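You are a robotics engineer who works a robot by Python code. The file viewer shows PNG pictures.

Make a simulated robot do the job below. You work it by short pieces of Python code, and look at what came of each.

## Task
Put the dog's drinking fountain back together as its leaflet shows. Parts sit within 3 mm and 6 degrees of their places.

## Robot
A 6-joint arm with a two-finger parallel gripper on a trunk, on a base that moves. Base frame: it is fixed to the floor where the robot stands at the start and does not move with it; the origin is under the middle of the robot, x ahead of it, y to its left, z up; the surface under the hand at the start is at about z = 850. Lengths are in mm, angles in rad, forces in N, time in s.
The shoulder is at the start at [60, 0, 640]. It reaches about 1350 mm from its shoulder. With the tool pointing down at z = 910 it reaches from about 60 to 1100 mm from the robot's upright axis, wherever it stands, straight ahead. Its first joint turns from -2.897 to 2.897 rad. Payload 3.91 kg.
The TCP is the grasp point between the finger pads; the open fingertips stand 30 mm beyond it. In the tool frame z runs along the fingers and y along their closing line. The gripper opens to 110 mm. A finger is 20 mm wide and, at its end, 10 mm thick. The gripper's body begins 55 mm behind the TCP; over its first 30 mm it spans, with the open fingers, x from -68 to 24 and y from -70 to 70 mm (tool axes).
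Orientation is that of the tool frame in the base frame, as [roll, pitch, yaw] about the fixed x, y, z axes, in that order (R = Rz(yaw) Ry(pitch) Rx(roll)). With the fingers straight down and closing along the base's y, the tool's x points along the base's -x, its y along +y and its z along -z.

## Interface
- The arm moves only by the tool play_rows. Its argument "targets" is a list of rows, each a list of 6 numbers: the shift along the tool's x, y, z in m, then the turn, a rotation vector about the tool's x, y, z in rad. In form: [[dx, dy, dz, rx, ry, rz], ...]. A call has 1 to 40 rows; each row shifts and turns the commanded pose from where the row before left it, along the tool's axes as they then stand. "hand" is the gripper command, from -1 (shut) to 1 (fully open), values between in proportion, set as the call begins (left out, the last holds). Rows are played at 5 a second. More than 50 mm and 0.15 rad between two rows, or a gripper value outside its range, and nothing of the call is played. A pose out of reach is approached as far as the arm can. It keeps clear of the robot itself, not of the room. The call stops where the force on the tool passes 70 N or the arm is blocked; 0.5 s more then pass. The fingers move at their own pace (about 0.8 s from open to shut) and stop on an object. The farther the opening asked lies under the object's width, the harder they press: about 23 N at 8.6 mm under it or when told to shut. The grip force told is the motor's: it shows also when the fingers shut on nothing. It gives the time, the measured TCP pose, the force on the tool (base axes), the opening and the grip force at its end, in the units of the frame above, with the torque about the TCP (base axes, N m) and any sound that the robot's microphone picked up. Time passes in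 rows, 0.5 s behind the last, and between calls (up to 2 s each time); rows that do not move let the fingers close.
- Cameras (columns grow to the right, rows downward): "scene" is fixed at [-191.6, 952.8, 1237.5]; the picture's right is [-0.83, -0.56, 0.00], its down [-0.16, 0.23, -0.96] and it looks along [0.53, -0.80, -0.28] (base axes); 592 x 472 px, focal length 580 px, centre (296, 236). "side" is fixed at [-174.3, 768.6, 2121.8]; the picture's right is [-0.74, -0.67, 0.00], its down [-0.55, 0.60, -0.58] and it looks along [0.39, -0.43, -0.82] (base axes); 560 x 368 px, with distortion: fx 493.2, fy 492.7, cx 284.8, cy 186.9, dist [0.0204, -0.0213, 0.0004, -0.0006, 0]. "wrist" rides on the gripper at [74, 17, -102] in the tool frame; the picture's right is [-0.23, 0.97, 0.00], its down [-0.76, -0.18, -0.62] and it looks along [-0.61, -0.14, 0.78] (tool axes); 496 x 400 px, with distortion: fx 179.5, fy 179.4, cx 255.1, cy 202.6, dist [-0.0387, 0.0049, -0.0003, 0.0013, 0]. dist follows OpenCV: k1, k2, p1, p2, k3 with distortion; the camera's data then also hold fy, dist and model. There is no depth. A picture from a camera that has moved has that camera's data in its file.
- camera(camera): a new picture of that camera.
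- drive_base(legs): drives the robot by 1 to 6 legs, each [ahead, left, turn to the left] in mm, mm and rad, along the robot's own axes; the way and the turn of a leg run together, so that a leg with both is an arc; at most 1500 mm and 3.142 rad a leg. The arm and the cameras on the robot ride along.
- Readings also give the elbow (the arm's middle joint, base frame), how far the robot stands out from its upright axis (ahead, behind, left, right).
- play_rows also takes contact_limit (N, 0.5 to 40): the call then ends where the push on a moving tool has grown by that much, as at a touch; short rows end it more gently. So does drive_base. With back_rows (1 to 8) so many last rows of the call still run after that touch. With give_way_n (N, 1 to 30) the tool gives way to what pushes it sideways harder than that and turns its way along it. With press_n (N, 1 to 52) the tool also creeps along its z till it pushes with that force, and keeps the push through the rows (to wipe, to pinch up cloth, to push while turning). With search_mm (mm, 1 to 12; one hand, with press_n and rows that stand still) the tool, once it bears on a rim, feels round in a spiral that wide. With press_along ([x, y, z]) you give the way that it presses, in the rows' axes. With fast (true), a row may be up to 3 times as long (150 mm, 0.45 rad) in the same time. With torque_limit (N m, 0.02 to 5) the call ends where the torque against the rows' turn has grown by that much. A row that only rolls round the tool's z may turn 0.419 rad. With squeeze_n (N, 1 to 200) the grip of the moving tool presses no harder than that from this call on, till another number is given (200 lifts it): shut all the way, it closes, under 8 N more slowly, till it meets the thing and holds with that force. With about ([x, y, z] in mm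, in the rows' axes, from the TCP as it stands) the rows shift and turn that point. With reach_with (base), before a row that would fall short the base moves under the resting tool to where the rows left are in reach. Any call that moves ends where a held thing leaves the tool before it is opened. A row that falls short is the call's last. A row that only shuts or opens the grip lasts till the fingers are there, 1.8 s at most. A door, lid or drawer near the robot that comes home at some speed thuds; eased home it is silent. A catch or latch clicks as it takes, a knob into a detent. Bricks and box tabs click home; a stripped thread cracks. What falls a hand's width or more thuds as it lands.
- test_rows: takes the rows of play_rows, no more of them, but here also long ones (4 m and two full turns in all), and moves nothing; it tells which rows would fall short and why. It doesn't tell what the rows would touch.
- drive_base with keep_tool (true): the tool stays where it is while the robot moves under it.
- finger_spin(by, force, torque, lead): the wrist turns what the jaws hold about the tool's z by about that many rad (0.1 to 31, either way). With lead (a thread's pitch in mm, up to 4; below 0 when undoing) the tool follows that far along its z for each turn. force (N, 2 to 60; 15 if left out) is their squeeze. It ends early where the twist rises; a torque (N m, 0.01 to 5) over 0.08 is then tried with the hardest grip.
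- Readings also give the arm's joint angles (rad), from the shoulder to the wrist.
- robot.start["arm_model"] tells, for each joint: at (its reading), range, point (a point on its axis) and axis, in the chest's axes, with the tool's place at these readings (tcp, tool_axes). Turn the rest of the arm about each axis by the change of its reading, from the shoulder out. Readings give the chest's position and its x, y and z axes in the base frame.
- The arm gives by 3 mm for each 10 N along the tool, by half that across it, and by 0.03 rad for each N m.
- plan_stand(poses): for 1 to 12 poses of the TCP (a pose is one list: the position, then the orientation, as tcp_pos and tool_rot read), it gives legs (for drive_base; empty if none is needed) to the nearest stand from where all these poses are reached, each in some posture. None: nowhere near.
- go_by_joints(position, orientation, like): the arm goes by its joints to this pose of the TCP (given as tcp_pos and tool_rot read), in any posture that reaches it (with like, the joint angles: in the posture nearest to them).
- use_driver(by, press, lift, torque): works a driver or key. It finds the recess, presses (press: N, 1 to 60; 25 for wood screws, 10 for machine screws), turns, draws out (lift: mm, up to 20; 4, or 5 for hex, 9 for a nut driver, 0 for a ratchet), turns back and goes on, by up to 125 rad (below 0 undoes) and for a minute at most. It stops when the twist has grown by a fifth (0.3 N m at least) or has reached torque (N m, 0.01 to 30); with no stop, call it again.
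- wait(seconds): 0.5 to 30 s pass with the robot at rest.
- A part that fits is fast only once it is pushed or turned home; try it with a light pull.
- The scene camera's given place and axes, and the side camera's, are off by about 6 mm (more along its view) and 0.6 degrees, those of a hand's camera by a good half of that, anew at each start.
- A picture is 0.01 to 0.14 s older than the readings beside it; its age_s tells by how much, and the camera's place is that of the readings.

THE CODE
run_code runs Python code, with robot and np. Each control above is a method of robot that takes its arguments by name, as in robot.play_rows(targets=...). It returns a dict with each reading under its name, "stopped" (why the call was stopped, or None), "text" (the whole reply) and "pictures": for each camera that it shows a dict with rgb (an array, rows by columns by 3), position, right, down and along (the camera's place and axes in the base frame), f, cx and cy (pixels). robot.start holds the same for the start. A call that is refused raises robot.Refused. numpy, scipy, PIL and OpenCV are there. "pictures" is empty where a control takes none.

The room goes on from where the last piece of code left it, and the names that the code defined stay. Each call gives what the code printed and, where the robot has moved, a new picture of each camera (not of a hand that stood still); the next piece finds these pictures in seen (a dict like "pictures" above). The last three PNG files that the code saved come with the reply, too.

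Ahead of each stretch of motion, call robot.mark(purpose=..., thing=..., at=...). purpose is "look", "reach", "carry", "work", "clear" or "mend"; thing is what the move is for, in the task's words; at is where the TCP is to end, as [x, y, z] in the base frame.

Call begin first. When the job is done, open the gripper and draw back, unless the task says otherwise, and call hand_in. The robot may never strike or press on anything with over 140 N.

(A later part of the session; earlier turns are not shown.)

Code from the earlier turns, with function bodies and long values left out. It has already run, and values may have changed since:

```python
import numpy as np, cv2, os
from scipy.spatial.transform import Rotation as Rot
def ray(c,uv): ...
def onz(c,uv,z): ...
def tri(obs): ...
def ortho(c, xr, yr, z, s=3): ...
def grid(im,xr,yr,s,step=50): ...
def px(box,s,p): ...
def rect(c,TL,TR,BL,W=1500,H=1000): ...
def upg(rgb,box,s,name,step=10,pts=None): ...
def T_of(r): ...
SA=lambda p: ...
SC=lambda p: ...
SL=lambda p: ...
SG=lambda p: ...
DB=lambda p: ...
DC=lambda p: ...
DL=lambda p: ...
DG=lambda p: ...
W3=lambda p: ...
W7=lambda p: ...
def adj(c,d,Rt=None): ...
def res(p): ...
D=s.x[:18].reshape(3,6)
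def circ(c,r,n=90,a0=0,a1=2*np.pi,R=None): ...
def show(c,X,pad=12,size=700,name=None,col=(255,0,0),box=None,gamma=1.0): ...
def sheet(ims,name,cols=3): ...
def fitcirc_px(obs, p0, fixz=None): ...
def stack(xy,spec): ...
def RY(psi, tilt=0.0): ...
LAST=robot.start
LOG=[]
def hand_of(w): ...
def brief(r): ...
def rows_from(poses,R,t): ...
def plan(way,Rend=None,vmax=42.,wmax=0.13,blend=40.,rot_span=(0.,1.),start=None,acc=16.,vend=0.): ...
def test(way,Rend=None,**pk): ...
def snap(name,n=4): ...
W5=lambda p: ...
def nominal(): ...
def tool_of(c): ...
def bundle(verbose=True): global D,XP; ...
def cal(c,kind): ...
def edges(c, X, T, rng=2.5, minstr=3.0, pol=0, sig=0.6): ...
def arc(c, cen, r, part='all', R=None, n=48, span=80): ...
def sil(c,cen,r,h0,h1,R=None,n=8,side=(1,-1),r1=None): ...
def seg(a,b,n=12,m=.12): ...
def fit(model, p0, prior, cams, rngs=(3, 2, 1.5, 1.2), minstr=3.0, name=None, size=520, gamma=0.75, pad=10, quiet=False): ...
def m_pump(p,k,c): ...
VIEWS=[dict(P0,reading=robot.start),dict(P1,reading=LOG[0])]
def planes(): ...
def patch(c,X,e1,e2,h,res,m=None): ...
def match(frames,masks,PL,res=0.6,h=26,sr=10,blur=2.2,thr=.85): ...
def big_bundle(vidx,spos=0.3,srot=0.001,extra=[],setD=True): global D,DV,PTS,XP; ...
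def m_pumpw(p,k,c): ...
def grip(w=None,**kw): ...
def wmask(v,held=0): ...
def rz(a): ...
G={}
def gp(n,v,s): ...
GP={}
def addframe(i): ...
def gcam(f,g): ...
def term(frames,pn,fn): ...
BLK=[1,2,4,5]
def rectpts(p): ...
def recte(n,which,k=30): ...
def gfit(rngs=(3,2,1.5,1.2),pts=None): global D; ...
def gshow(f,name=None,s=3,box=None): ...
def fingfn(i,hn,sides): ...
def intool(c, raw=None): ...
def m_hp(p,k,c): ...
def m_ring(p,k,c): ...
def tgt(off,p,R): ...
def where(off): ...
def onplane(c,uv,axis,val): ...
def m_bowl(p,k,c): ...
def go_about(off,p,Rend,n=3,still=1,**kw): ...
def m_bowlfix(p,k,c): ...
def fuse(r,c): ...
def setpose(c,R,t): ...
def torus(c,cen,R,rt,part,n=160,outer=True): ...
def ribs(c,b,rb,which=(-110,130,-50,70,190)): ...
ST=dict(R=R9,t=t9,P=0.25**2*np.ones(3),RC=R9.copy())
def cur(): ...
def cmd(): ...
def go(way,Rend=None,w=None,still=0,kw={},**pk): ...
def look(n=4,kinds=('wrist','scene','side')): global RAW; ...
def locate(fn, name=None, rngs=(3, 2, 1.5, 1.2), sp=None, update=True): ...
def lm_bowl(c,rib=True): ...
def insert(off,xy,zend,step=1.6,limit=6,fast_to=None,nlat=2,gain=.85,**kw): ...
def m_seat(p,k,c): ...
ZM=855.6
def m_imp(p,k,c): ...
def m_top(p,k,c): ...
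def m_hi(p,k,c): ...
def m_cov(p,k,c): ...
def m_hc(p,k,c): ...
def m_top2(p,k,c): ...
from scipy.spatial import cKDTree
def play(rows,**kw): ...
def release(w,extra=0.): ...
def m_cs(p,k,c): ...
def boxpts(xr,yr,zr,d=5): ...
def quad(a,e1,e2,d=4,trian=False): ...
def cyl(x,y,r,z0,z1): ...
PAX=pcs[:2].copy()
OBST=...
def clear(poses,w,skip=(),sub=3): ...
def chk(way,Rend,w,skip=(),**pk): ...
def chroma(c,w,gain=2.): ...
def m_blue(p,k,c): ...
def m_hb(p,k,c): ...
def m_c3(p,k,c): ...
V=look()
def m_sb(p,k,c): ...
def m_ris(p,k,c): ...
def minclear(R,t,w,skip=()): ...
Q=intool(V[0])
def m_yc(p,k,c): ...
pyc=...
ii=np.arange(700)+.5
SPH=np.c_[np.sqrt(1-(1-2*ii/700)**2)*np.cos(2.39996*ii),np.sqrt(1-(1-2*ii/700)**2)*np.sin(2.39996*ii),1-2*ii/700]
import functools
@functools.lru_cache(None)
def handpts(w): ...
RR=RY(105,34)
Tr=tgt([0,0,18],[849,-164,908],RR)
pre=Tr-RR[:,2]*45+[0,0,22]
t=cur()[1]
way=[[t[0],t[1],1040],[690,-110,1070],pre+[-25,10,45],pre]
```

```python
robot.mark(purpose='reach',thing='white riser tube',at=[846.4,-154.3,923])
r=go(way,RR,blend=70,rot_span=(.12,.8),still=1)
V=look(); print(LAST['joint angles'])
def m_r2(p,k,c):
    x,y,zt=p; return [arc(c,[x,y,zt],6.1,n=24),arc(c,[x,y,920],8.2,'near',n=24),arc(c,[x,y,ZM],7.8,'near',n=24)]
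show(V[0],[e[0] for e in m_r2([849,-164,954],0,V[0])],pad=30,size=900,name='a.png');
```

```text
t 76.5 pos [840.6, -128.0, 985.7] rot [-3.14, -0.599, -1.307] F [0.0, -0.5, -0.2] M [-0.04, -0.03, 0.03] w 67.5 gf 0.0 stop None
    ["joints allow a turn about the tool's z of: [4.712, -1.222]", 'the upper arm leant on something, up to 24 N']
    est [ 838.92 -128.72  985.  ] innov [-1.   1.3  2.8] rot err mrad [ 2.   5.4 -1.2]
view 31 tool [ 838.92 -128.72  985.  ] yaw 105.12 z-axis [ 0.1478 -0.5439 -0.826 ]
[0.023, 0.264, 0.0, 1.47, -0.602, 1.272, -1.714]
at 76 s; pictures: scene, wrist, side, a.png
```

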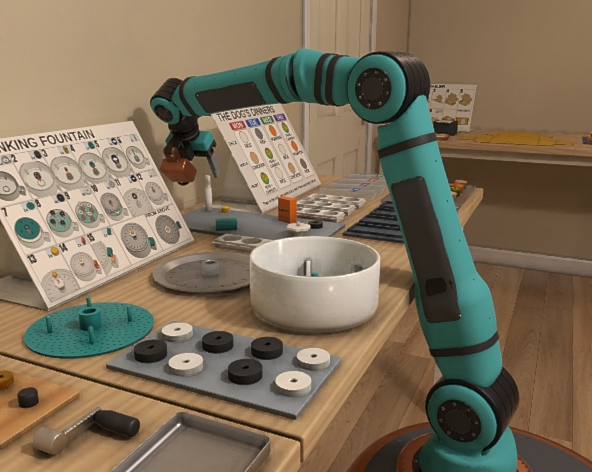

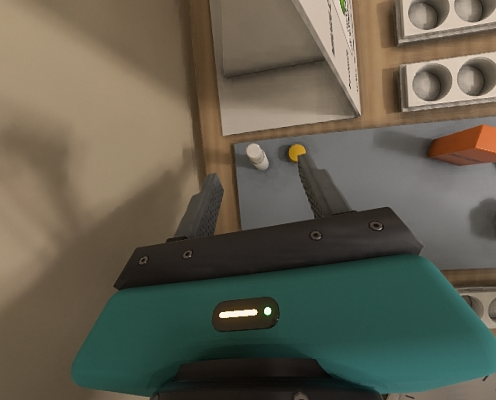

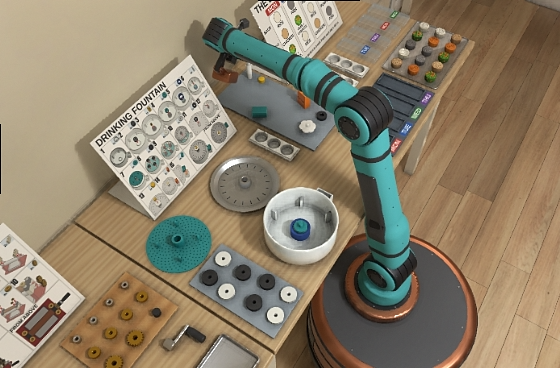

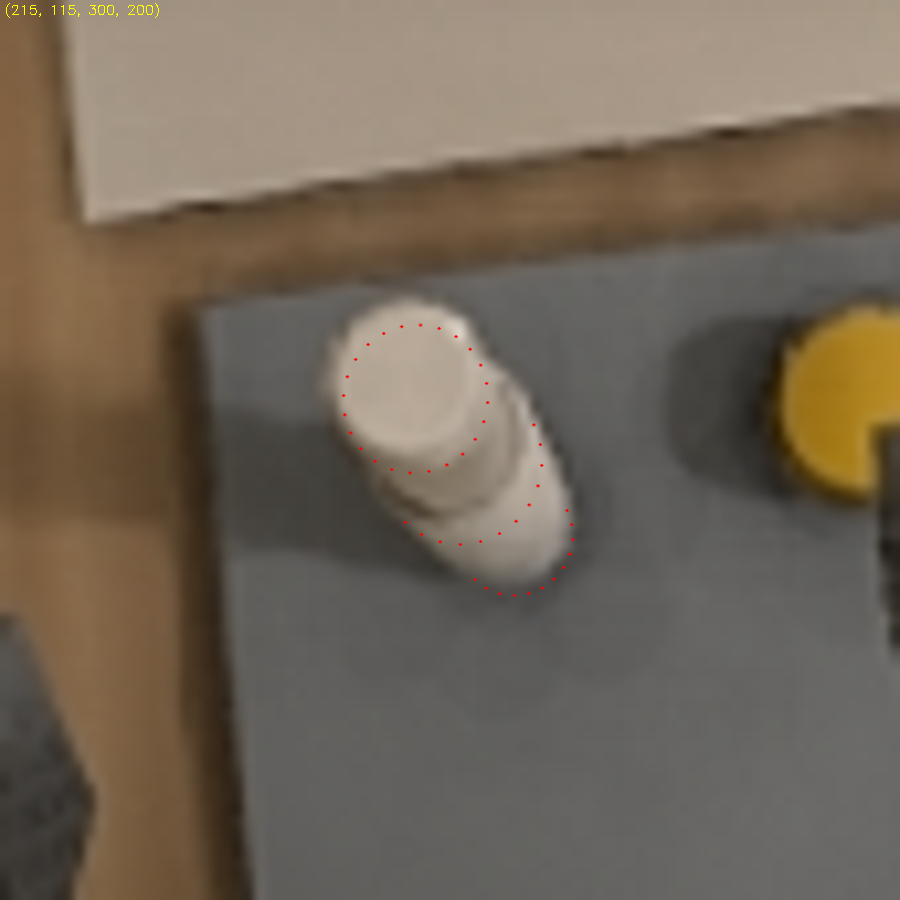

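```python
def arm_margin(R,t,base=(4.6,2.6)):
    wc=t-R[:,2]*205; sh=np.array([base[0]+56,base[1]-2.8,640.]); d=wc-sh; rr=np.hypot(d[0],d[1]); L=np.linalg.norm(d)
    q2=np.arctan2(rr,d[2])-np.arccos((597**2+L*L-549**2)/(2*597*L))-.075
    u=np.r_[d[:2]/rr*np.sin(q2),np.cos(q2)]; e=np.array([-.166,.986,0]); n=np.cross(u,e); n/=np.linalg.norm(n)
    return round(float(q2),3),round(float(abs((np.array([172,0,851.])-sh)@n))-55,1)
print('now',arm_margin(*cur()),'sleeve',arm_margin(*VIEWS[26]['tool']),VIEWS[26]['reading']['joint angles'])
Rc_=RY(70,25); Tc=tgt([0,0,20],[806,-180,866],Rc_)
for d in (0,60,100,130): print(d,arm_margin(RR,Tr,(4.6-d,2.6)),arm_margin(Rc_,Tc,(4.6-d,2.6)))
robot.mark(purpose='mend',thing='base back, so that the upper arm is off the table edge',at=[839,-129,985])
r=robot.drive_base(legs=[[-100,0,0]],keep_tool=True); LAST=r; LOG.append(r); print(r['text'])
Rm,tm=fuse(r,robot.camera(camera='wrist')['pictures']['wrist']); print(np.round(tm-ST['t'],1),np.round(Rot.from_matrix(ST['RC'].T@Rm).as_rotvec()*1e3,1))
ST.update(R=Rm,t=tm,P=np.ones(3)*.25)
V=look()
show(V[0],[e[0] for e in m_r2([849,-164,954],0,V[0])],pad=30,size=900,name='a.png');
```

```text
now (0.269, -4.1) sleeve (0.213, 9.4) [0.099, 0.204, 0.0, 1.63, 0.044, 1.227, -0.499]
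0 (0.299, -10.5) (0.35, -21.1)
60 (0.401, 20.4) (0.453, 8.7)
100 (0.473, 37.1) (0.525, 24.1)
130 (0.53, 46.8) (0.583, 32.6)
time: 79.2
tcp_pos: [835.4, -127.3, 990.8]
tool_rot: [3.142, -0.599, -1.307]
ft_force: [-0.2, 0.3, -0.6]
moment: [0.02, -0.04, 0.0]
gripper_width: 67.5
gripper_force: 0.0
joint angles: [0.021, 0.253, 0.0, 1.471, -0.6, 1.279, -1.717]
elbow: [256.6, -3.3, 1201.2]
the upper arm leant on something, up to 27 N
robot x, y, heading: [5.0, 2.6, -0.0]
stands out: [887.0, 305.0, 305.0, 305.0]
chest position: [63.0, 0.2, 639.6]
chest axes: [[1.0, 0.0, -0.0043], [0.0, 1.0, 0.0002], [0.0043, -0.0002, 1.0]]
stops so far: 1
stopped in leg 1: the robot was blocked (upper arm on something outside, ahead, 0.85 m up); the commanded pose is now the measured one
[-3.3  1.2  5.4] [ 0.9  5.2 -1.3]
view 32 tool [ 835.63 -127.55  990.38] yaw 105.11 z-axis [ 0.1471 -0.5444 -0.8258]
at 79 s; pictures: scene, wrist, side, a.png
```

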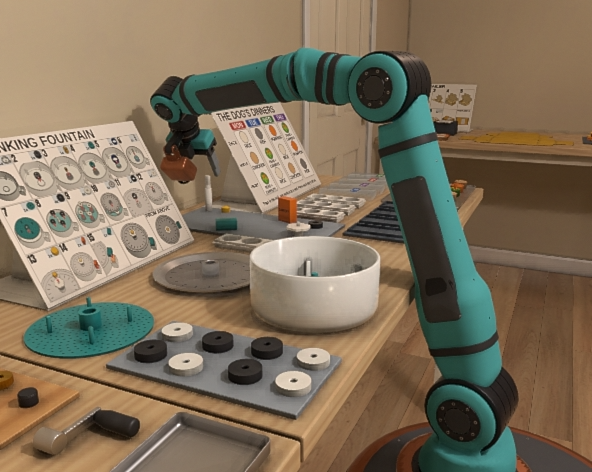

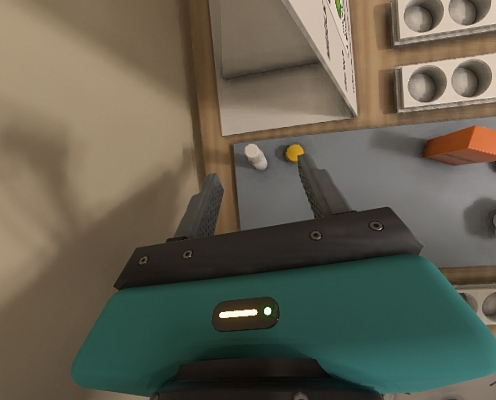

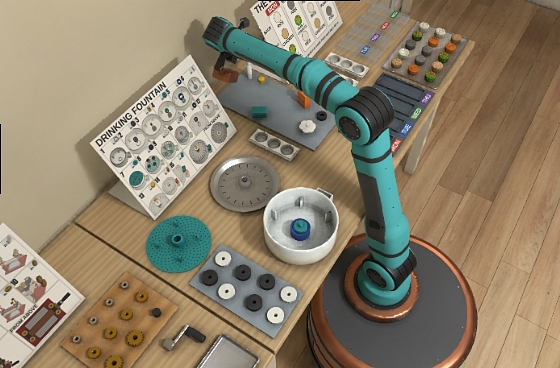

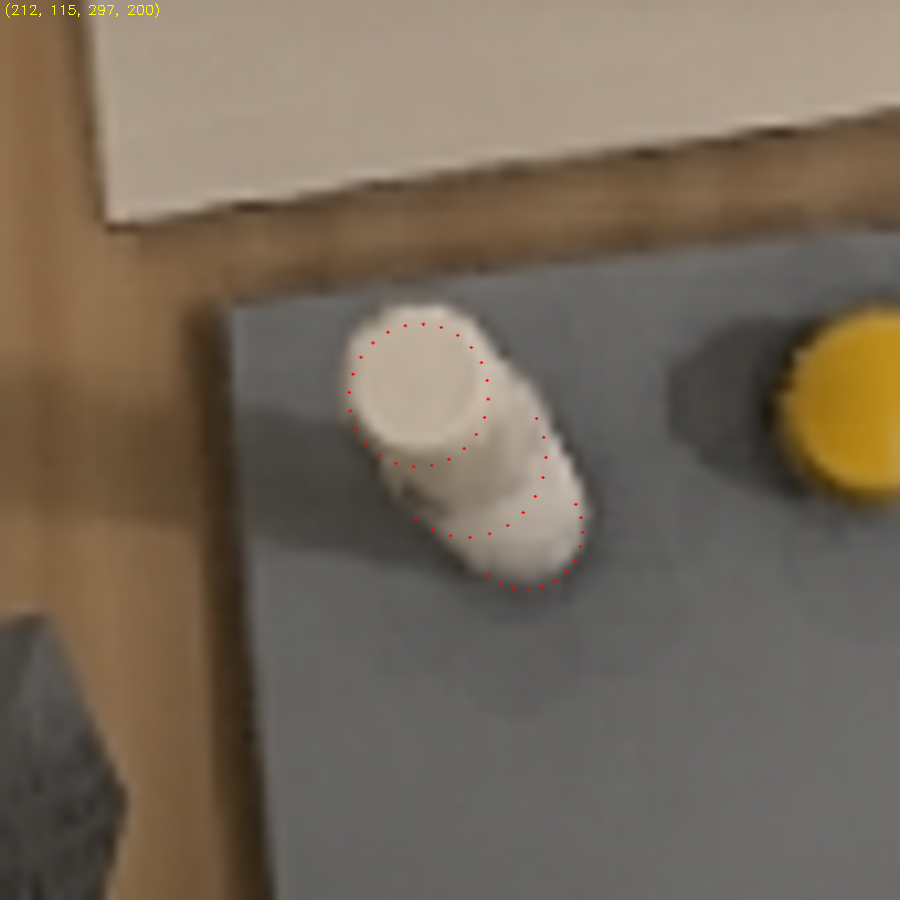

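```python
ST['RC']=ST['R'].copy()
R,t=cur(); print(clear([(R,t+[-d,0,0]) for d in range(0,111,10)],68))
robot.mark(purpose='mend',thing='base back, so that the upper arm is off the table edge',at=[735,-127,990])
r=robot.drive_base(legs=[[-100,0,0]]); LAST=r; LOG.append(r); print(r['text'])
Rm,tm=fuse(r,robot.camera(camera='wrist')['pictures']['wrist']); print(np.round(tm-ST['t'],1),np.round(Rot.from_matrix(ST['RC'].T@Rm).as_rotvec()*1e3,1))
ST.update(R=Rm,RC=Rm.copy(),t=tm,P=np.ones(3)*.25)
V=look()
Q=rectpts(G['mat1'])
show(V[0],[e[0] for e in m_r2([849,-165.4,954],0,V[0])]+[seg(Q[i],Q[(i+1)%4],40,0)[0] for i in (0,1,2)]+[circ([*pyc[:2],868.7],11.5,20)],box=(0,0,496,280),size=1488,name='a.png');
```

```text
{'wall': (42, 'body', [836, -128, 990]), 'riser': (21, 'fing', [806, -128, 990]), 'leaflet': (33, 'housing', [799, -128, 990]), 'dinner': (57, 'cam', [836, -128, 990])}
time: 80.7
tcp_pos: [737.4, -128.2, 992.2]
tool_rot: [-3.14, -0.599, -1.307]
ft_force: [-0.6, 0.9, 1.1]
moment: [0.02, 0.05, 0.03]
gripper_width: 67.5
gripper_force: 0.1
joint angles: [0.021, 0.251, 0.0, 1.471, -0.6, 1.281, -1.719]
elbow: [153.9, -3.5, 1201.4]
robot x, y, heading: [-99.8, 1.0, 0.002]
stands out: [886.0, 305.0, 305.0, 305.0]
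chest position: [-36.1, -0.1, 639.8]
chest axes: [[1.0, 0.0, -0.004], [0.0, 1.0, 0.0001], [0.004, -0.0001, 1.0]]
stops so far: 1
[-99.5  -0.6   2. ] [ 1.3 -0.5  0.2]
view 33 tool [ 736.14 -128.16  992.39] yaw 105.14 z-axis [ 0.1482 -0.5437 -0.8261]
at 81 s; pictures: scene, wrist, side, a.png
```

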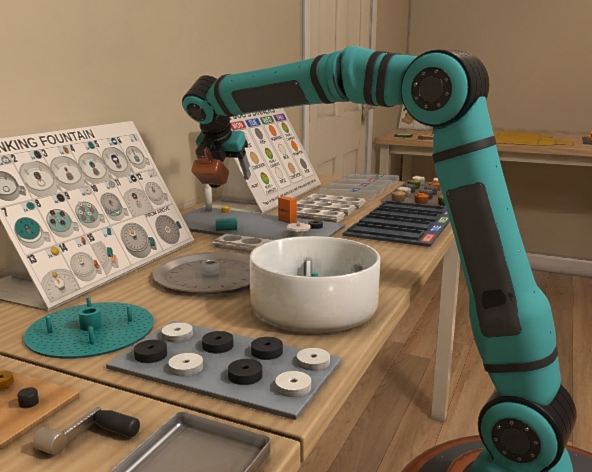

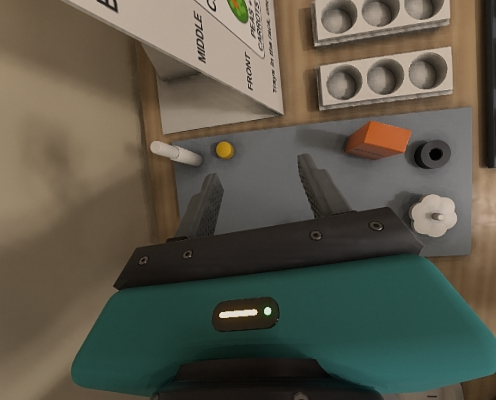

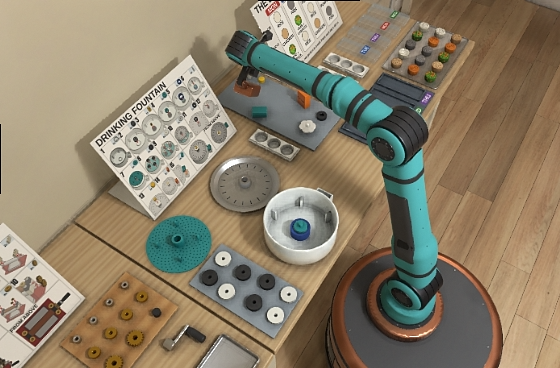

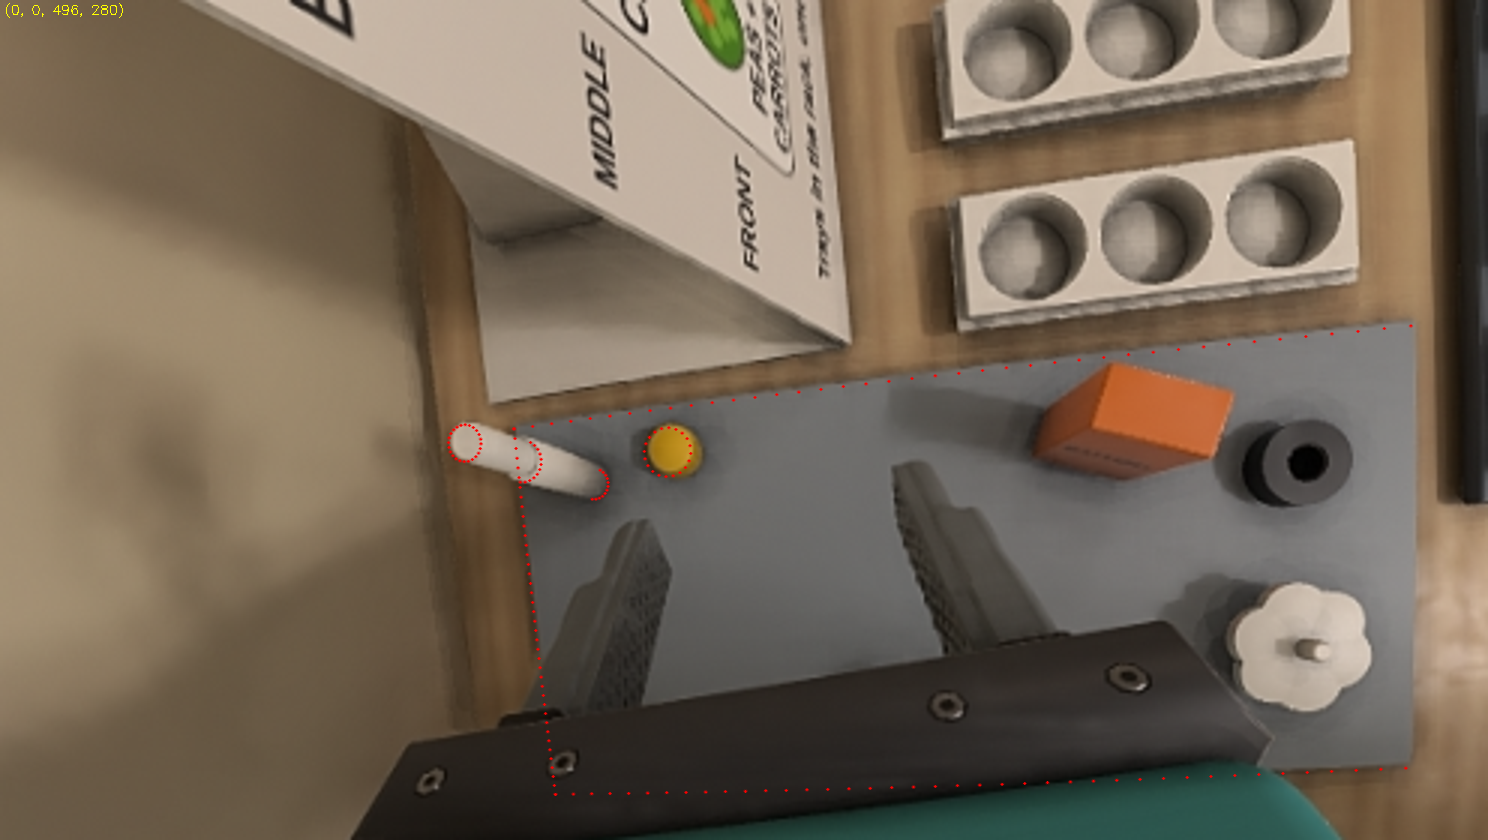

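```python
for i in (12,13,19,20,25,26,31,32,33,14,21,27):
    addframe(i); GP['f%d'%i]=(np.zeros(6),np.array([.55]*3+[.001]*3))
term([12,13],['mat1'],recte('mat1',[2,3],50)); term([19,20],['mat1'],recte('mat1',[0,2],60)); term([25,26],['mat1'],recte('mat1',[0,1,2],50)); term([31,32],['mat1'],recte('mat1',[1,2],50)); term([33],['mat1'],recte('mat1',[1,2,3],50))
gp('riser',[849,-165.4,954,6.1,8.1,920],[3,3,3,.5,.5,3])
def fr(g,c):
    x,y,zt,r2,r1,zs=g['riser']; return [arc(c,[x,y,zt-.5],r2,'far',n=24)]+([sil(c,[x,y,0],r1,880,zs-3,n=8),sil(c,[x,y,0],r2,zs+4,zt-6,n=8)] if np.hypot(*(c['position'][:2]-[x,y]))>60 else [])
term([0,25,31,32,33,'scene','side'],['riser'],fr)
gp('seal',[528,-189.5,868.5,17.5,7],[3,3,3,1,1])
fs=lambda g,c:[arc(c,g['seal'][:3],g['seal'][3],'far',span=85,n=50)]
term([0,13,19,33,'side'],['seal'],fs)
term([19,20][:1],['cover'],lambda g,c:[arc(c,g['cover'][:3],g['cover'][3],'far',span=85,n=60)])
term([14,21,27],['bowl'],lambda g,c:[torus(c,g['bowl'][:3],g['bowl'][3],g['bowl'][4],(-130,130),200)])
term([14,21,27],['bowl','ribs'],lambda g,c:ribs(c,g['bowl'],g['ribs']))
for i in (5,6): term([14,21,27],['disc%d'%i,'discdim'],lambda g,c,i=i:[arc(c,[*g['disc%d'%i],g['discdim'][2 if i in BLK else 3]],g['discdim'][0],'far',n=40)])
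term([14,21,27],['disc3','discdim'],lambda g,c:[arc(c,[*g['disc3'],g['discdim'][3]],g['discdim'][0],n=30)])
Dold=D.copy(); Gold={k:v.copy() for k,v in G.items()}
import io,contextlib
buf=io.StringIO()
with contextlib.redirect_stdout(buf): gfit((3,2,1.5,1.2))
print('\n'.join(l for l in buf.getvalue().split('\n') if not l.startswith('disc') or l.startswith('discdim')))
gshow(33,'a.png')
```

```text
Dscene [-2.39, -0.37, -7.43, 7.01, 4.49, 2.56] sd [0.76, 0.7, 1.21, 0.59, 0.64, 0.56]
Dside [-4.66, 2.96, 7.98, 1.73, -2.24, -3.43] sd [1.82, 1.67, 1.65, 1.09, 1.16, 0.81]
Dwrist [-1.29, 1.82, -3.35, 2.82, 0.58, -2.97] sd [0.07, 0.17, 0.43, 0.45, 0.45, 0.46]
f0 [0.23, -0.01, 0.08, 0.1, -0.07, 0.7] sd [0.35, 0.35, 0.37, 0.76, 0.69, 0.59]
f1 [-0.26, -0.49, -0.39, -0.38, -0.1, 0.15] sd [0.25, 0.25, 0.23, 0.85, 0.77, 0.76]
f2 [-0.76, 0.01, 0.05, -0.22, -0.25, 0.62] sd [0.22, 0.22, 0.22, 0.86, 0.8, 0.77]
f3 [-0.06, 0.11, -0.46, -0.03, 0.15, 0.1] sd [0.21, 0.21, 0.21, 0.86, 0.8, 0.76]
f4 [-0.44, -0.13, -0.04, 0.74, -0.97, -1.47] sd [0.18, 0.2, 0.17, 0.58, 0.41, 0.41]
discdim [21.98, 4.5, 869.87, 867.04] sd [0.04, 2.0, 0.45, 0.45]
pump [662.99, -111.54, 884.65, 14.21, 19.69, 880.94] sd [0.3, 0.18, 0.51, 0.05, 0.24, 0.63]
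cover [615.59, -88.73, 873.67, 19.71, 885.07, 5.82] sd [0.27, 0.17, 0.44, 0.09, 0.59, 0.14]
lid [526.33, 187.16, 858.27, 108.05] sd [0.34, 0.29, 0.54, 0.15]
mat1 [451.68, -59.51, 856.07, 8.7, 417.6, 198.31] sd [0.29, 0.21, 0.44, 0.04, 0.33, 0.25]
mat2 [127.45, 482.15, 856.06, 9.49, 278.46, 145.79] sd [0.54, 2.37, 0.46, 0.07, 0.37, 2.41]
bowl [279.47, 207.51, 940.93, 102.54, 2.4] sd [0.27, 0.18, 0.44, 0.25, 0.25]
fing [55.26, 9.66, 29.88] sd [0.15, 0.05, 0.19]
fing4 [19.85] sd [0.07]
ribs [9.34, 84.23, 2.84, 902.46] sd [0.03, 0.11, 0.02, 0.43]
f5 [0.06, -0.3, 0.45, 0.17, 0.45, -0.78] sd [0.17, 0.18, 0.16, 0.57, 0.41, 0.42]
f6 [-0.64, 0.88, -0.34, -0.03, -1.5, -1.26] sd [0.17, 0.18, 0.16, 0.57, 0.4, 0.41]
f7 [0.33, 0.02, -1.0, -0.86, 1.74, 1.79] sd [0.17, 0.18, 0.16, 0.57, 0.41, 0.43]
f8 [0.22, -0.68, -0.36, 0.41, 0.59, 0.89] sd [0.17, 0.18, 0.16, 0.58, 0.41, 0.42]
f9 [0.19, 0.58, 0.55, 0.29, -0.46, 0.28] sd [0.17, 0.18, 0.16, 0.58, 0.42, 0.43]
ring [862.5, 24.4, 21.2] sd [3.0, 1.0, 1.0]
f12 [-0.23, 0.46, 0.19, 0.35, 0.71, -0.96] sd [0.29, 0.34, 0.51, 0.96, 0.9, 0.76]
f13 [0.28, 0.46, 0.28, 0.28, 0.32, -1.24] sd [0.29, 0.28, 0.42, 0.96, 0.93, 0.73]
f19 [-0.13, 0.14, 0.12, -0.08, -0.41, 1.09] sd [0.24, 0.23, 0.25, 0.84, 0.83, 0.8]
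f20 [-0.61, -0.23, 0.23, -0.19, 0.17, 0.27] sd [0.24, 0.45, 0.37, 0.85, 0.88, 0.87]
f25 [0.3, -0.86, 0.01, -0.48, -0.33, -0.21] sd [0.26, 0.27, 0.28, 0.82, 0.86, 0.71]
f26 [-0.98, -0.95, -0.21, -0.91, 0.48, 0.09] sd [0.26, 0.32, 0.32, 0.84, 0.89, 0.89]
f31 [-0.12, 0.47, 0.12, 0.53, 0.25, -0.2] sd [0.31, 0.32, 0.52, 0.88, 0.86, 0.65]
f32 [-0.59, 0.38, 0.01, 0.16, 0.42, 0.61] sd [0.32, 0.32, 0.52, 0.88, 0.86, 0.65]
f33 [-0.3, 1.12, 0.51, 0.54, 0.23, -1.21] sd [0.35, 0.26, 0.25, 0.74, 0.78, 0.56]
f14 [0.02, -0.02, -0.03, 0.2, 0.07, -0.12] sd [0.18, 0.19, 0.16, 0.72, 0.46, 0.43]
f21 [0.08, -0.02, -0.02, 0.01, 0.33, 0.44] sd [0.18, 0.2, 0.16, 0.75, 0.48, 0.43]
f27 [-0.05, 0.09, 0.01, -0.19, -0.4, 0.22] sd [0.18, 0.19, 0.17, 0.66, 0.43, 0.43]
riser [849.99, -165.43, 952.08, 6.47, 8.57, 920.01] sd [0.32, 0.24, 0.54, 0.07, 0.08, 3.0]
seal [527.4, -189.35, 869.19, 17.7, 7.0] sd [0.28, 0.23, 0.51, 0.16, 1.0]
med px 0.116
at 81 s; pictures: a.png
```

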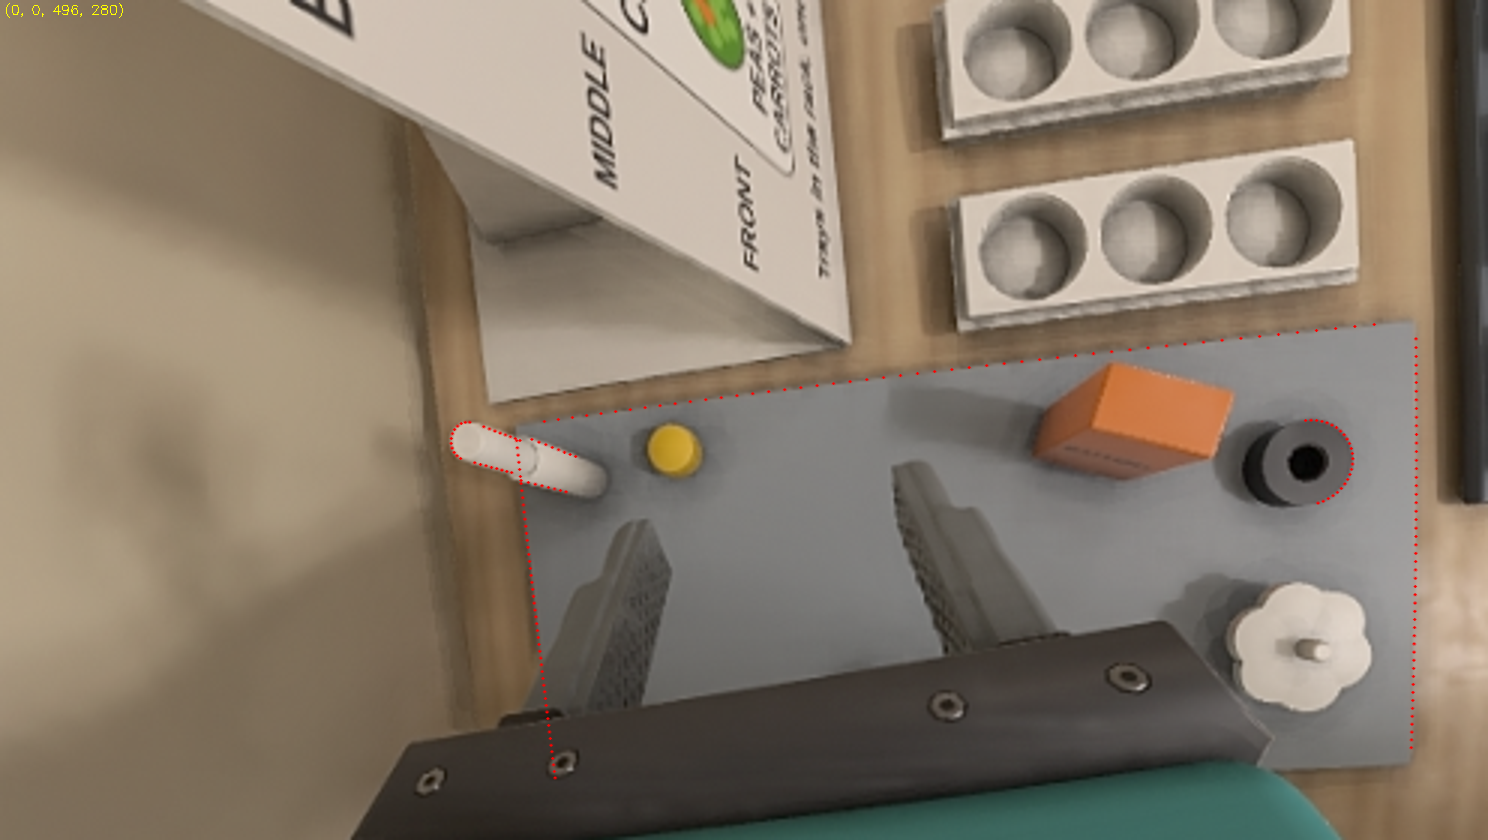

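```python
dz=G['bowl'][2]-Gold['bowl'][2]; dxy=G['bowl'][:2]-Gold['bowl'][:2]
ZM=856.1; AX=G['bowl'][:2].copy(); PAX=PAX+dxy; print(AX,PAX,dz)
R,t=tool_of(adj(VIEWS[33]['wrist'],G['f33'])); ST.update(R=R,t=t)
BASE=(-99.8,1.)
RS=G['riser'][:2].copy(); OBST['riser']=cyl(*RS,8.6,856,952); TR={k:cKDTree(v) for k,v in OBST.items()}
Tr=tgt([0,0,18],[*RS,907],RR); pre=Tr-RR[:,2]*45+[0,0,22]
way=[pre+[0,0,8],Tr]
chk(way,RR,38,blend=22,vmax=26,acc=9); print(arm_margin(RR,Tr,BASE))
robot.mark(purpose='reach',thing='white riser tube',at=[float(x) for x in Tr])
r=go(way,RR,w=38,blend=22,vmax=26,acc=9,still=1)
V=look()
def m_rt(p,k,c): return [arc(c,[p[0],p[1],951.3],p[2],n=40)]
rt=fit(m_rt,[*RS,6.4],[2,2,.3],[V[0]],name='a.png',size=800,pad=30)
R,t=cur(); print('tube axis in tool at grip height',R.T@(np.r_[rt[:2],907]-t))
```

```text
[279.465761   207.50744863] [279.75483929 207.30738662] 0.6926491502711087
9 rows; every row is in reach {'leaflet': (35, 'housing', [791, -129, 991]), 'riser': (9, 'fing', [840, -138, 972]), 'wall': (35, 'body', [846, -152, 933]), 'dinner': (21, 'cam', [847, -156, 922])}
(0.483, 38.4)
t 83.5 pos [848.3, -157.7, 922.7] rot [3.142, -0.599, -1.307] F [-0.1, 0.8, -0.5] M [-0.01, -0.02, -0.02] w 37.6 gf 0.1 stop None
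    ["joints allow a turn about the tool's z of: [4.712, -1.222]", 'stops so far: 1']
    est [ 847.02 -156.9   922.06] innov [-0.4 -1.4  0.2] rot err mrad [ 1.5  5.  -1.2]
view 34 tool [ 847.02 -156.9   922.06] yaw 105.11 z-axis [ 0.1472 -0.5437 -0.8263]
fit [850.65, -166.65, 6.31] sd [0.07, 0.06, 0.05] n 39 med 0.15
tube axis in tool at grip height [ 0.07801756 -0.95372846 18.28130882]
at 84 s; pictures: scene, wrist, side, a.png
```

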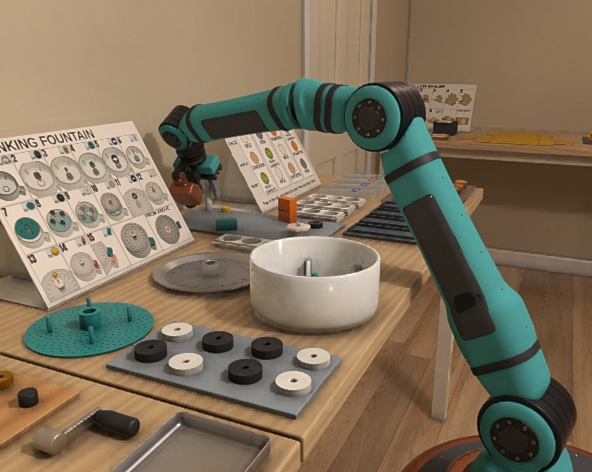

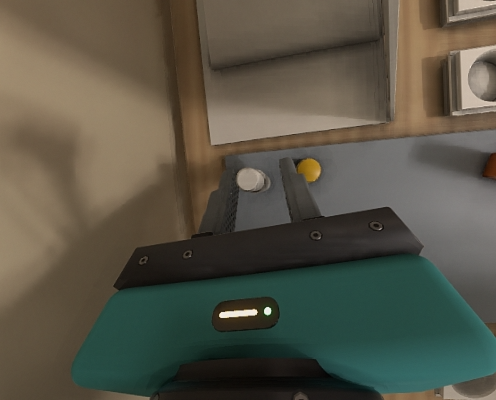

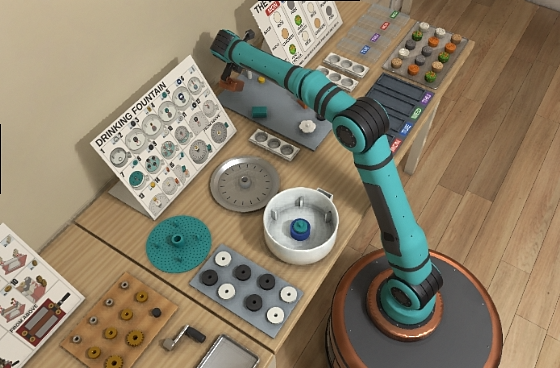

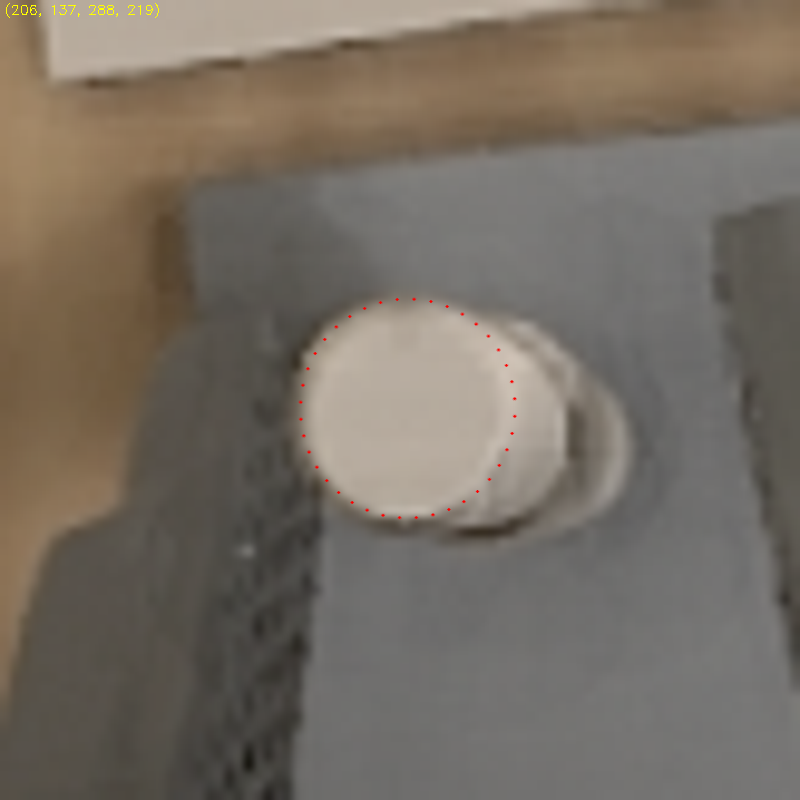

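```python
r=play([[0,-0.0005,0,0,0,0]],hand=hand_of(27))
r=grip()
V=look()
def m_rt2(p,k,c): return [arc(c,[p[0],p[1],951.3],p[2],(70,290),n=60),arc(c,[p[3],p[4],920],8.3,'near',span=50,n=30)]
rt=fit(m_rt2,[*RS,6.4,*RS],[2,2,.3,2,2],[V[0]],name='a.png',size=800,pad=30)
R,t=cur(); print('top',R.T@(np.r_[rt[:2],951.3]-t),'step',R.T@(np.r_[rt[3:5],920]-t))
sheet([upg(VIEWS[i]['scene']['rgb'],(185,160,235,220),12,None) for i in (30,34,35)],'b.png')
```

```text
t 84.3 pos [848.7, -157.7, 923.0] rot [3.14, -0.596, -1.305] F [-0.6, -0.5, 0.2] M [0.0, 0.01, 0.02] w 26.7 gf 0.0 stop None
    ["joints allow a turn about the tool's z of: [4.712, -1.222]", 'stops so far: 1']
    est [ 847.34 -157.07  922.4 ] innov [-0.3 -0.6  0.6] rot err mrad [ 0.7  2.7 -2.7]
t 84.8 pos [848.3, -157.3, 922.3] rot [3.14, -0.596, -1.305] F [-0.2, 0.5, 0.4] M [0.03, -0.02, 0.01] w 16.5 gf 23.1 stop None
    ['mean force: [0.26, 0.11, 0.17]', "joints allow a turn about the tool's z of: [4.712, -1.222]", 'stops so far: 1']
    est [ 847.19 -157.08  922.43] innov [-0.4 -0.   0.1] rot err mrad [ 0.7  2.4 -2.8]
view 35 tool [ 847.19 -157.08  922.43] yaw 105.16 z-axis [ 0.1462 -0.5423 -0.8273]
fit [849.71, -166.98, 6.35, 851.2, -166.63] sd [0.1, 0.05, 0.06, 0.14, 0.33] n 54 med 0.16
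top [ 24.66955998   0.18445575 -18.14935711] step [ 7.13916243 -1.37493345  7.7791782 ]
at 85 s; pictures: scene, wrist, side, a.png, b.png
```

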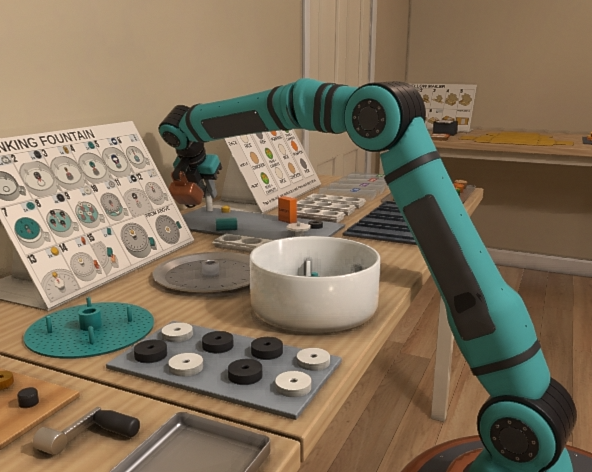

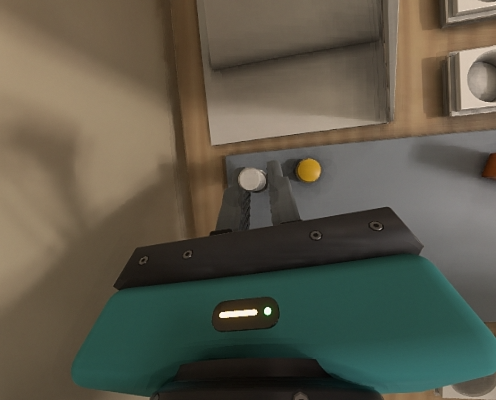

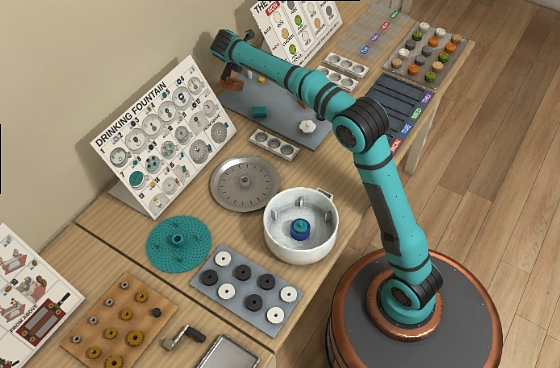

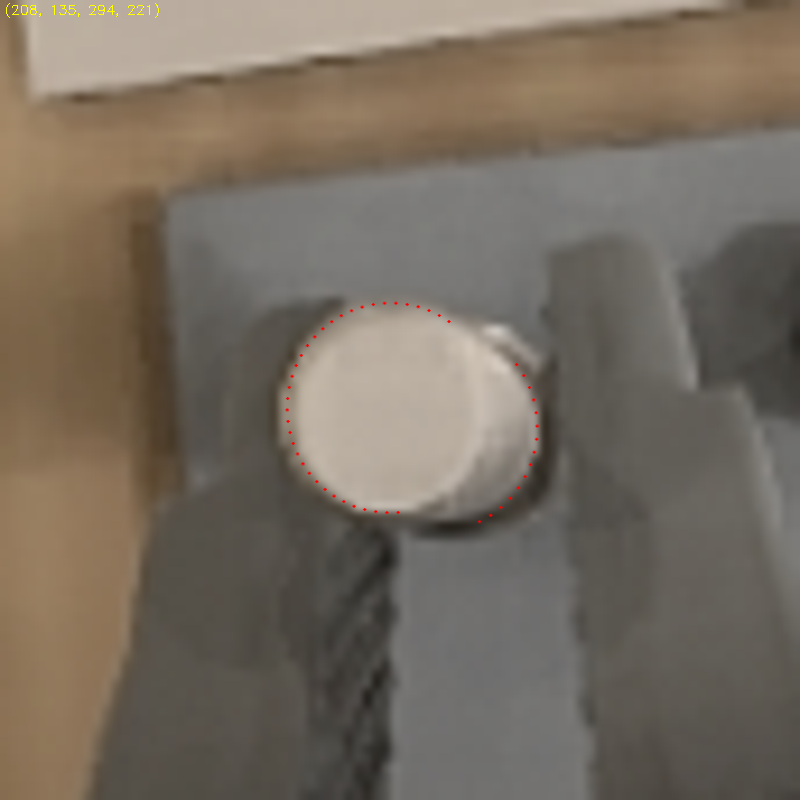

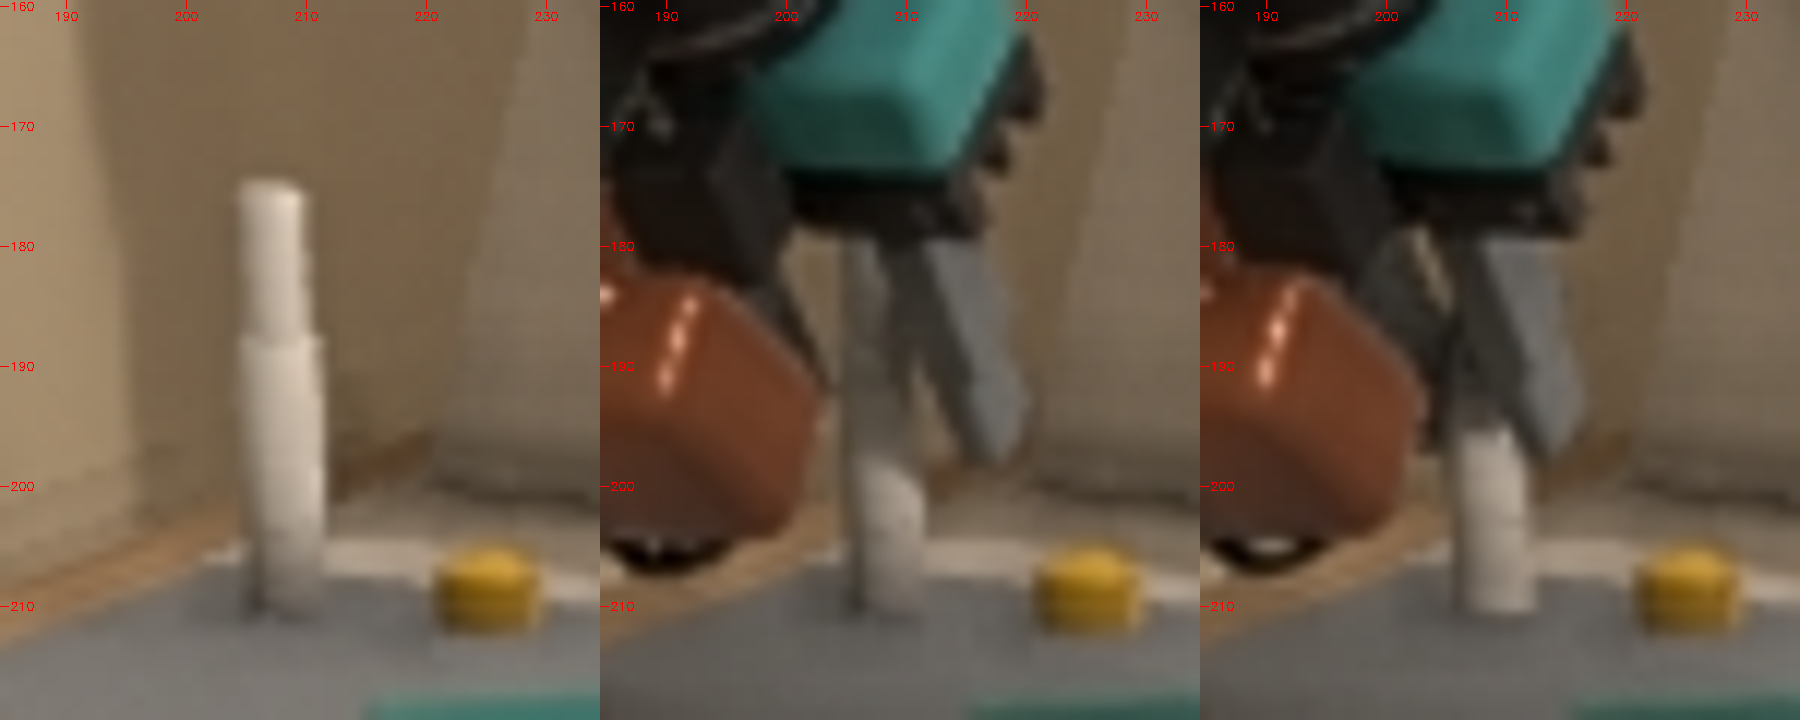

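```python
R,t=cur(); ez=R.T@np.array([0,0,1.])
top=R.T@(np.r_[rt[:2],951.3]-t); top[1]=-0.25
ez[1]=0; ez/=np.linalg.norm(ez); off=top-ez*(951.3-ZM); print(off,ez)
def Rvert(psi,ez):
    R=RY(psi,np.degrees(np.arctan2(ez[0],-ez[2]))); return R
for psi in (55,65,75):
    R2=Rvert(psi,ez); T=tgt(off,[*PAX,924],R2); Te=tgt(off,[*PAX,897],R2)
    way=[t+[0,0,30],[800,-135,1020],[690,-95,1075],[T[0],T[1],1075],T]
    print(psi,np.round(R2@ez,4)); chk(way+[Te],R2,17,skip=('riser',),blend=50,rot_span=(.25,.85))
```

```text
[-28.80414536  -0.25        60.61359634] [ 0.56169859  0.         -0.82734195]
55 [0. 0. 1.]
23 rows; would fall short: row 18, 19 (row 18: joint 5 at its end (1 is at the shoulder); short by 27.0 mm and 0.052 rad; another posture of the arm reaches the last pose; with reach_with the robot looks for a {'wall': (35, 'body', [847, -157, 933]), 'dinner': (21, 'cam', [847, -157, 933]), 'leaflet': (45, 'housing', [792, -133, 1019]), 'bowl': (2, 'housing', [285, 216, 963])}
65 [0. 0. 1.]
23 rows; would fall short: row 19 (row 19: joint 5 at its end (1 is at the shoulder); short by 21.0 mm and 0.035 rad; another posture of the arm reaches the last pose; with reach_with the robot looks for a pla {'wall': (35, 'body', [847, -157, 933]), 'dinner': (21, 'cam', [847, -157, 933]), 'leaflet': (44, 'housing', [801, -137, 1010]), 'bowl': (2, 'housing', [284, 217, 963])}
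75 [0. 0. 1.]
23 rows; every row is in reach {'wall': (35, 'body', [847, -157, 933]), 'dinner': (21, 'cam', [847, -157, 933]), 'leaflet': (44, 'housing', [801, -136, 1010]), 'bowl': (2, 'housing', [282, 217, 963])}
at 85 s; pictures: scene, wrist, side
```

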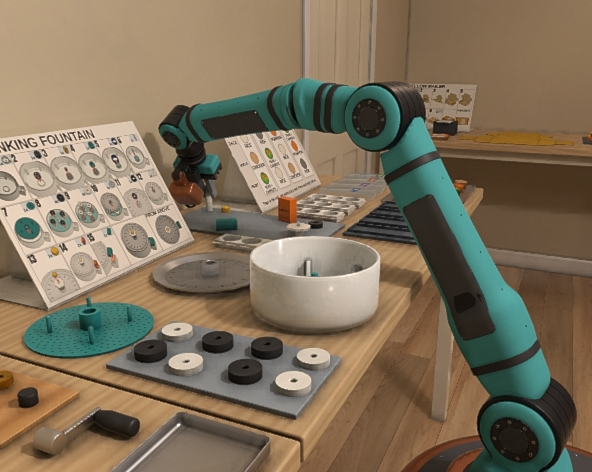

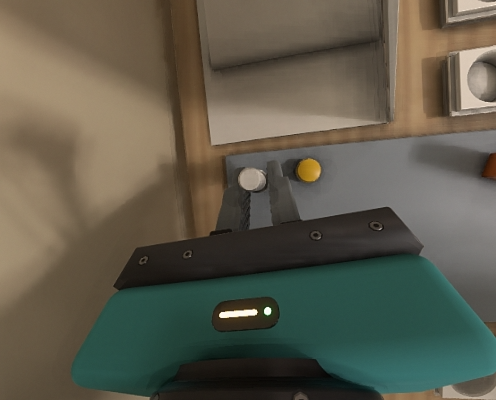

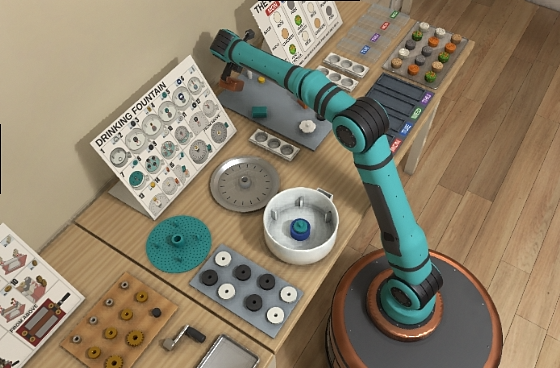

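```python
R2=Rvert(80,ez); T=tgt(off,[*PAX,924],R2)
way=[t+[0,0,30],[800,-135,1020],[690,-95,1070],[T[0],T[1],1072],T]
robot.mark(purpose='carry',thing='white riser tube onto the nipple of the pump cover',at=[float(x) for x in tgt(off,[*PAX,898],R2)])
r=go(way,R2,blend=50,rot_span=(.25,.85),still=1)
V=look(); print(LAST['joint angles']); V[0]=locate(lm_bowl,name='a.png'); print(where(off))
R,t=cur()
def tube(R,t,off,ez): 
    b=R@off+t; e=R@ez; return [circ(b,8.3,20),circ(b+e*64,8.5,20),circ(b+e*96,6.3,20)]
sheet([show(V[1],tube(R,t,off,ez)+[circ([*PAX,910],4.7,12)],pad=14,size=750),show(V[0],tube(R,t,off,ez)+[circ([*PAX,892.8],28.5,40)],pad=14,size=750)],'b.png',2)
```

```text
t 90.2 pos [281.5, 218.8, 990.9] rot [3.14, -0.598, -1.744] F [1.1, -0.3, 0.4] M [0.0, -0.03, 0.0] w 16.5 gf 22.6 stop None
    ["joints allow a turn about the tool's z of: [3.316, -1.92]", 'stops so far: 1']
    est [280.89 218.77 990.81] innov [-0.4  1.4  0.5] rot err mrad [-1.1  1.2 -0.7]
view 36 tool [280.89 218.77 990.81] yaw 80.0 z-axis [-0.0988 -0.5539 -0.8267]
[-0.777, -0.197, 0.0, 1.977, -0.347, 1.85, -0.634]
located [282.3  219.82 991.77] shift [1.41 1.05 0.95] n 118 med 0.13
[280.69 209.64 925.45]
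at 90 s; pictures: scene, wrist, side, a.png, b.png
```

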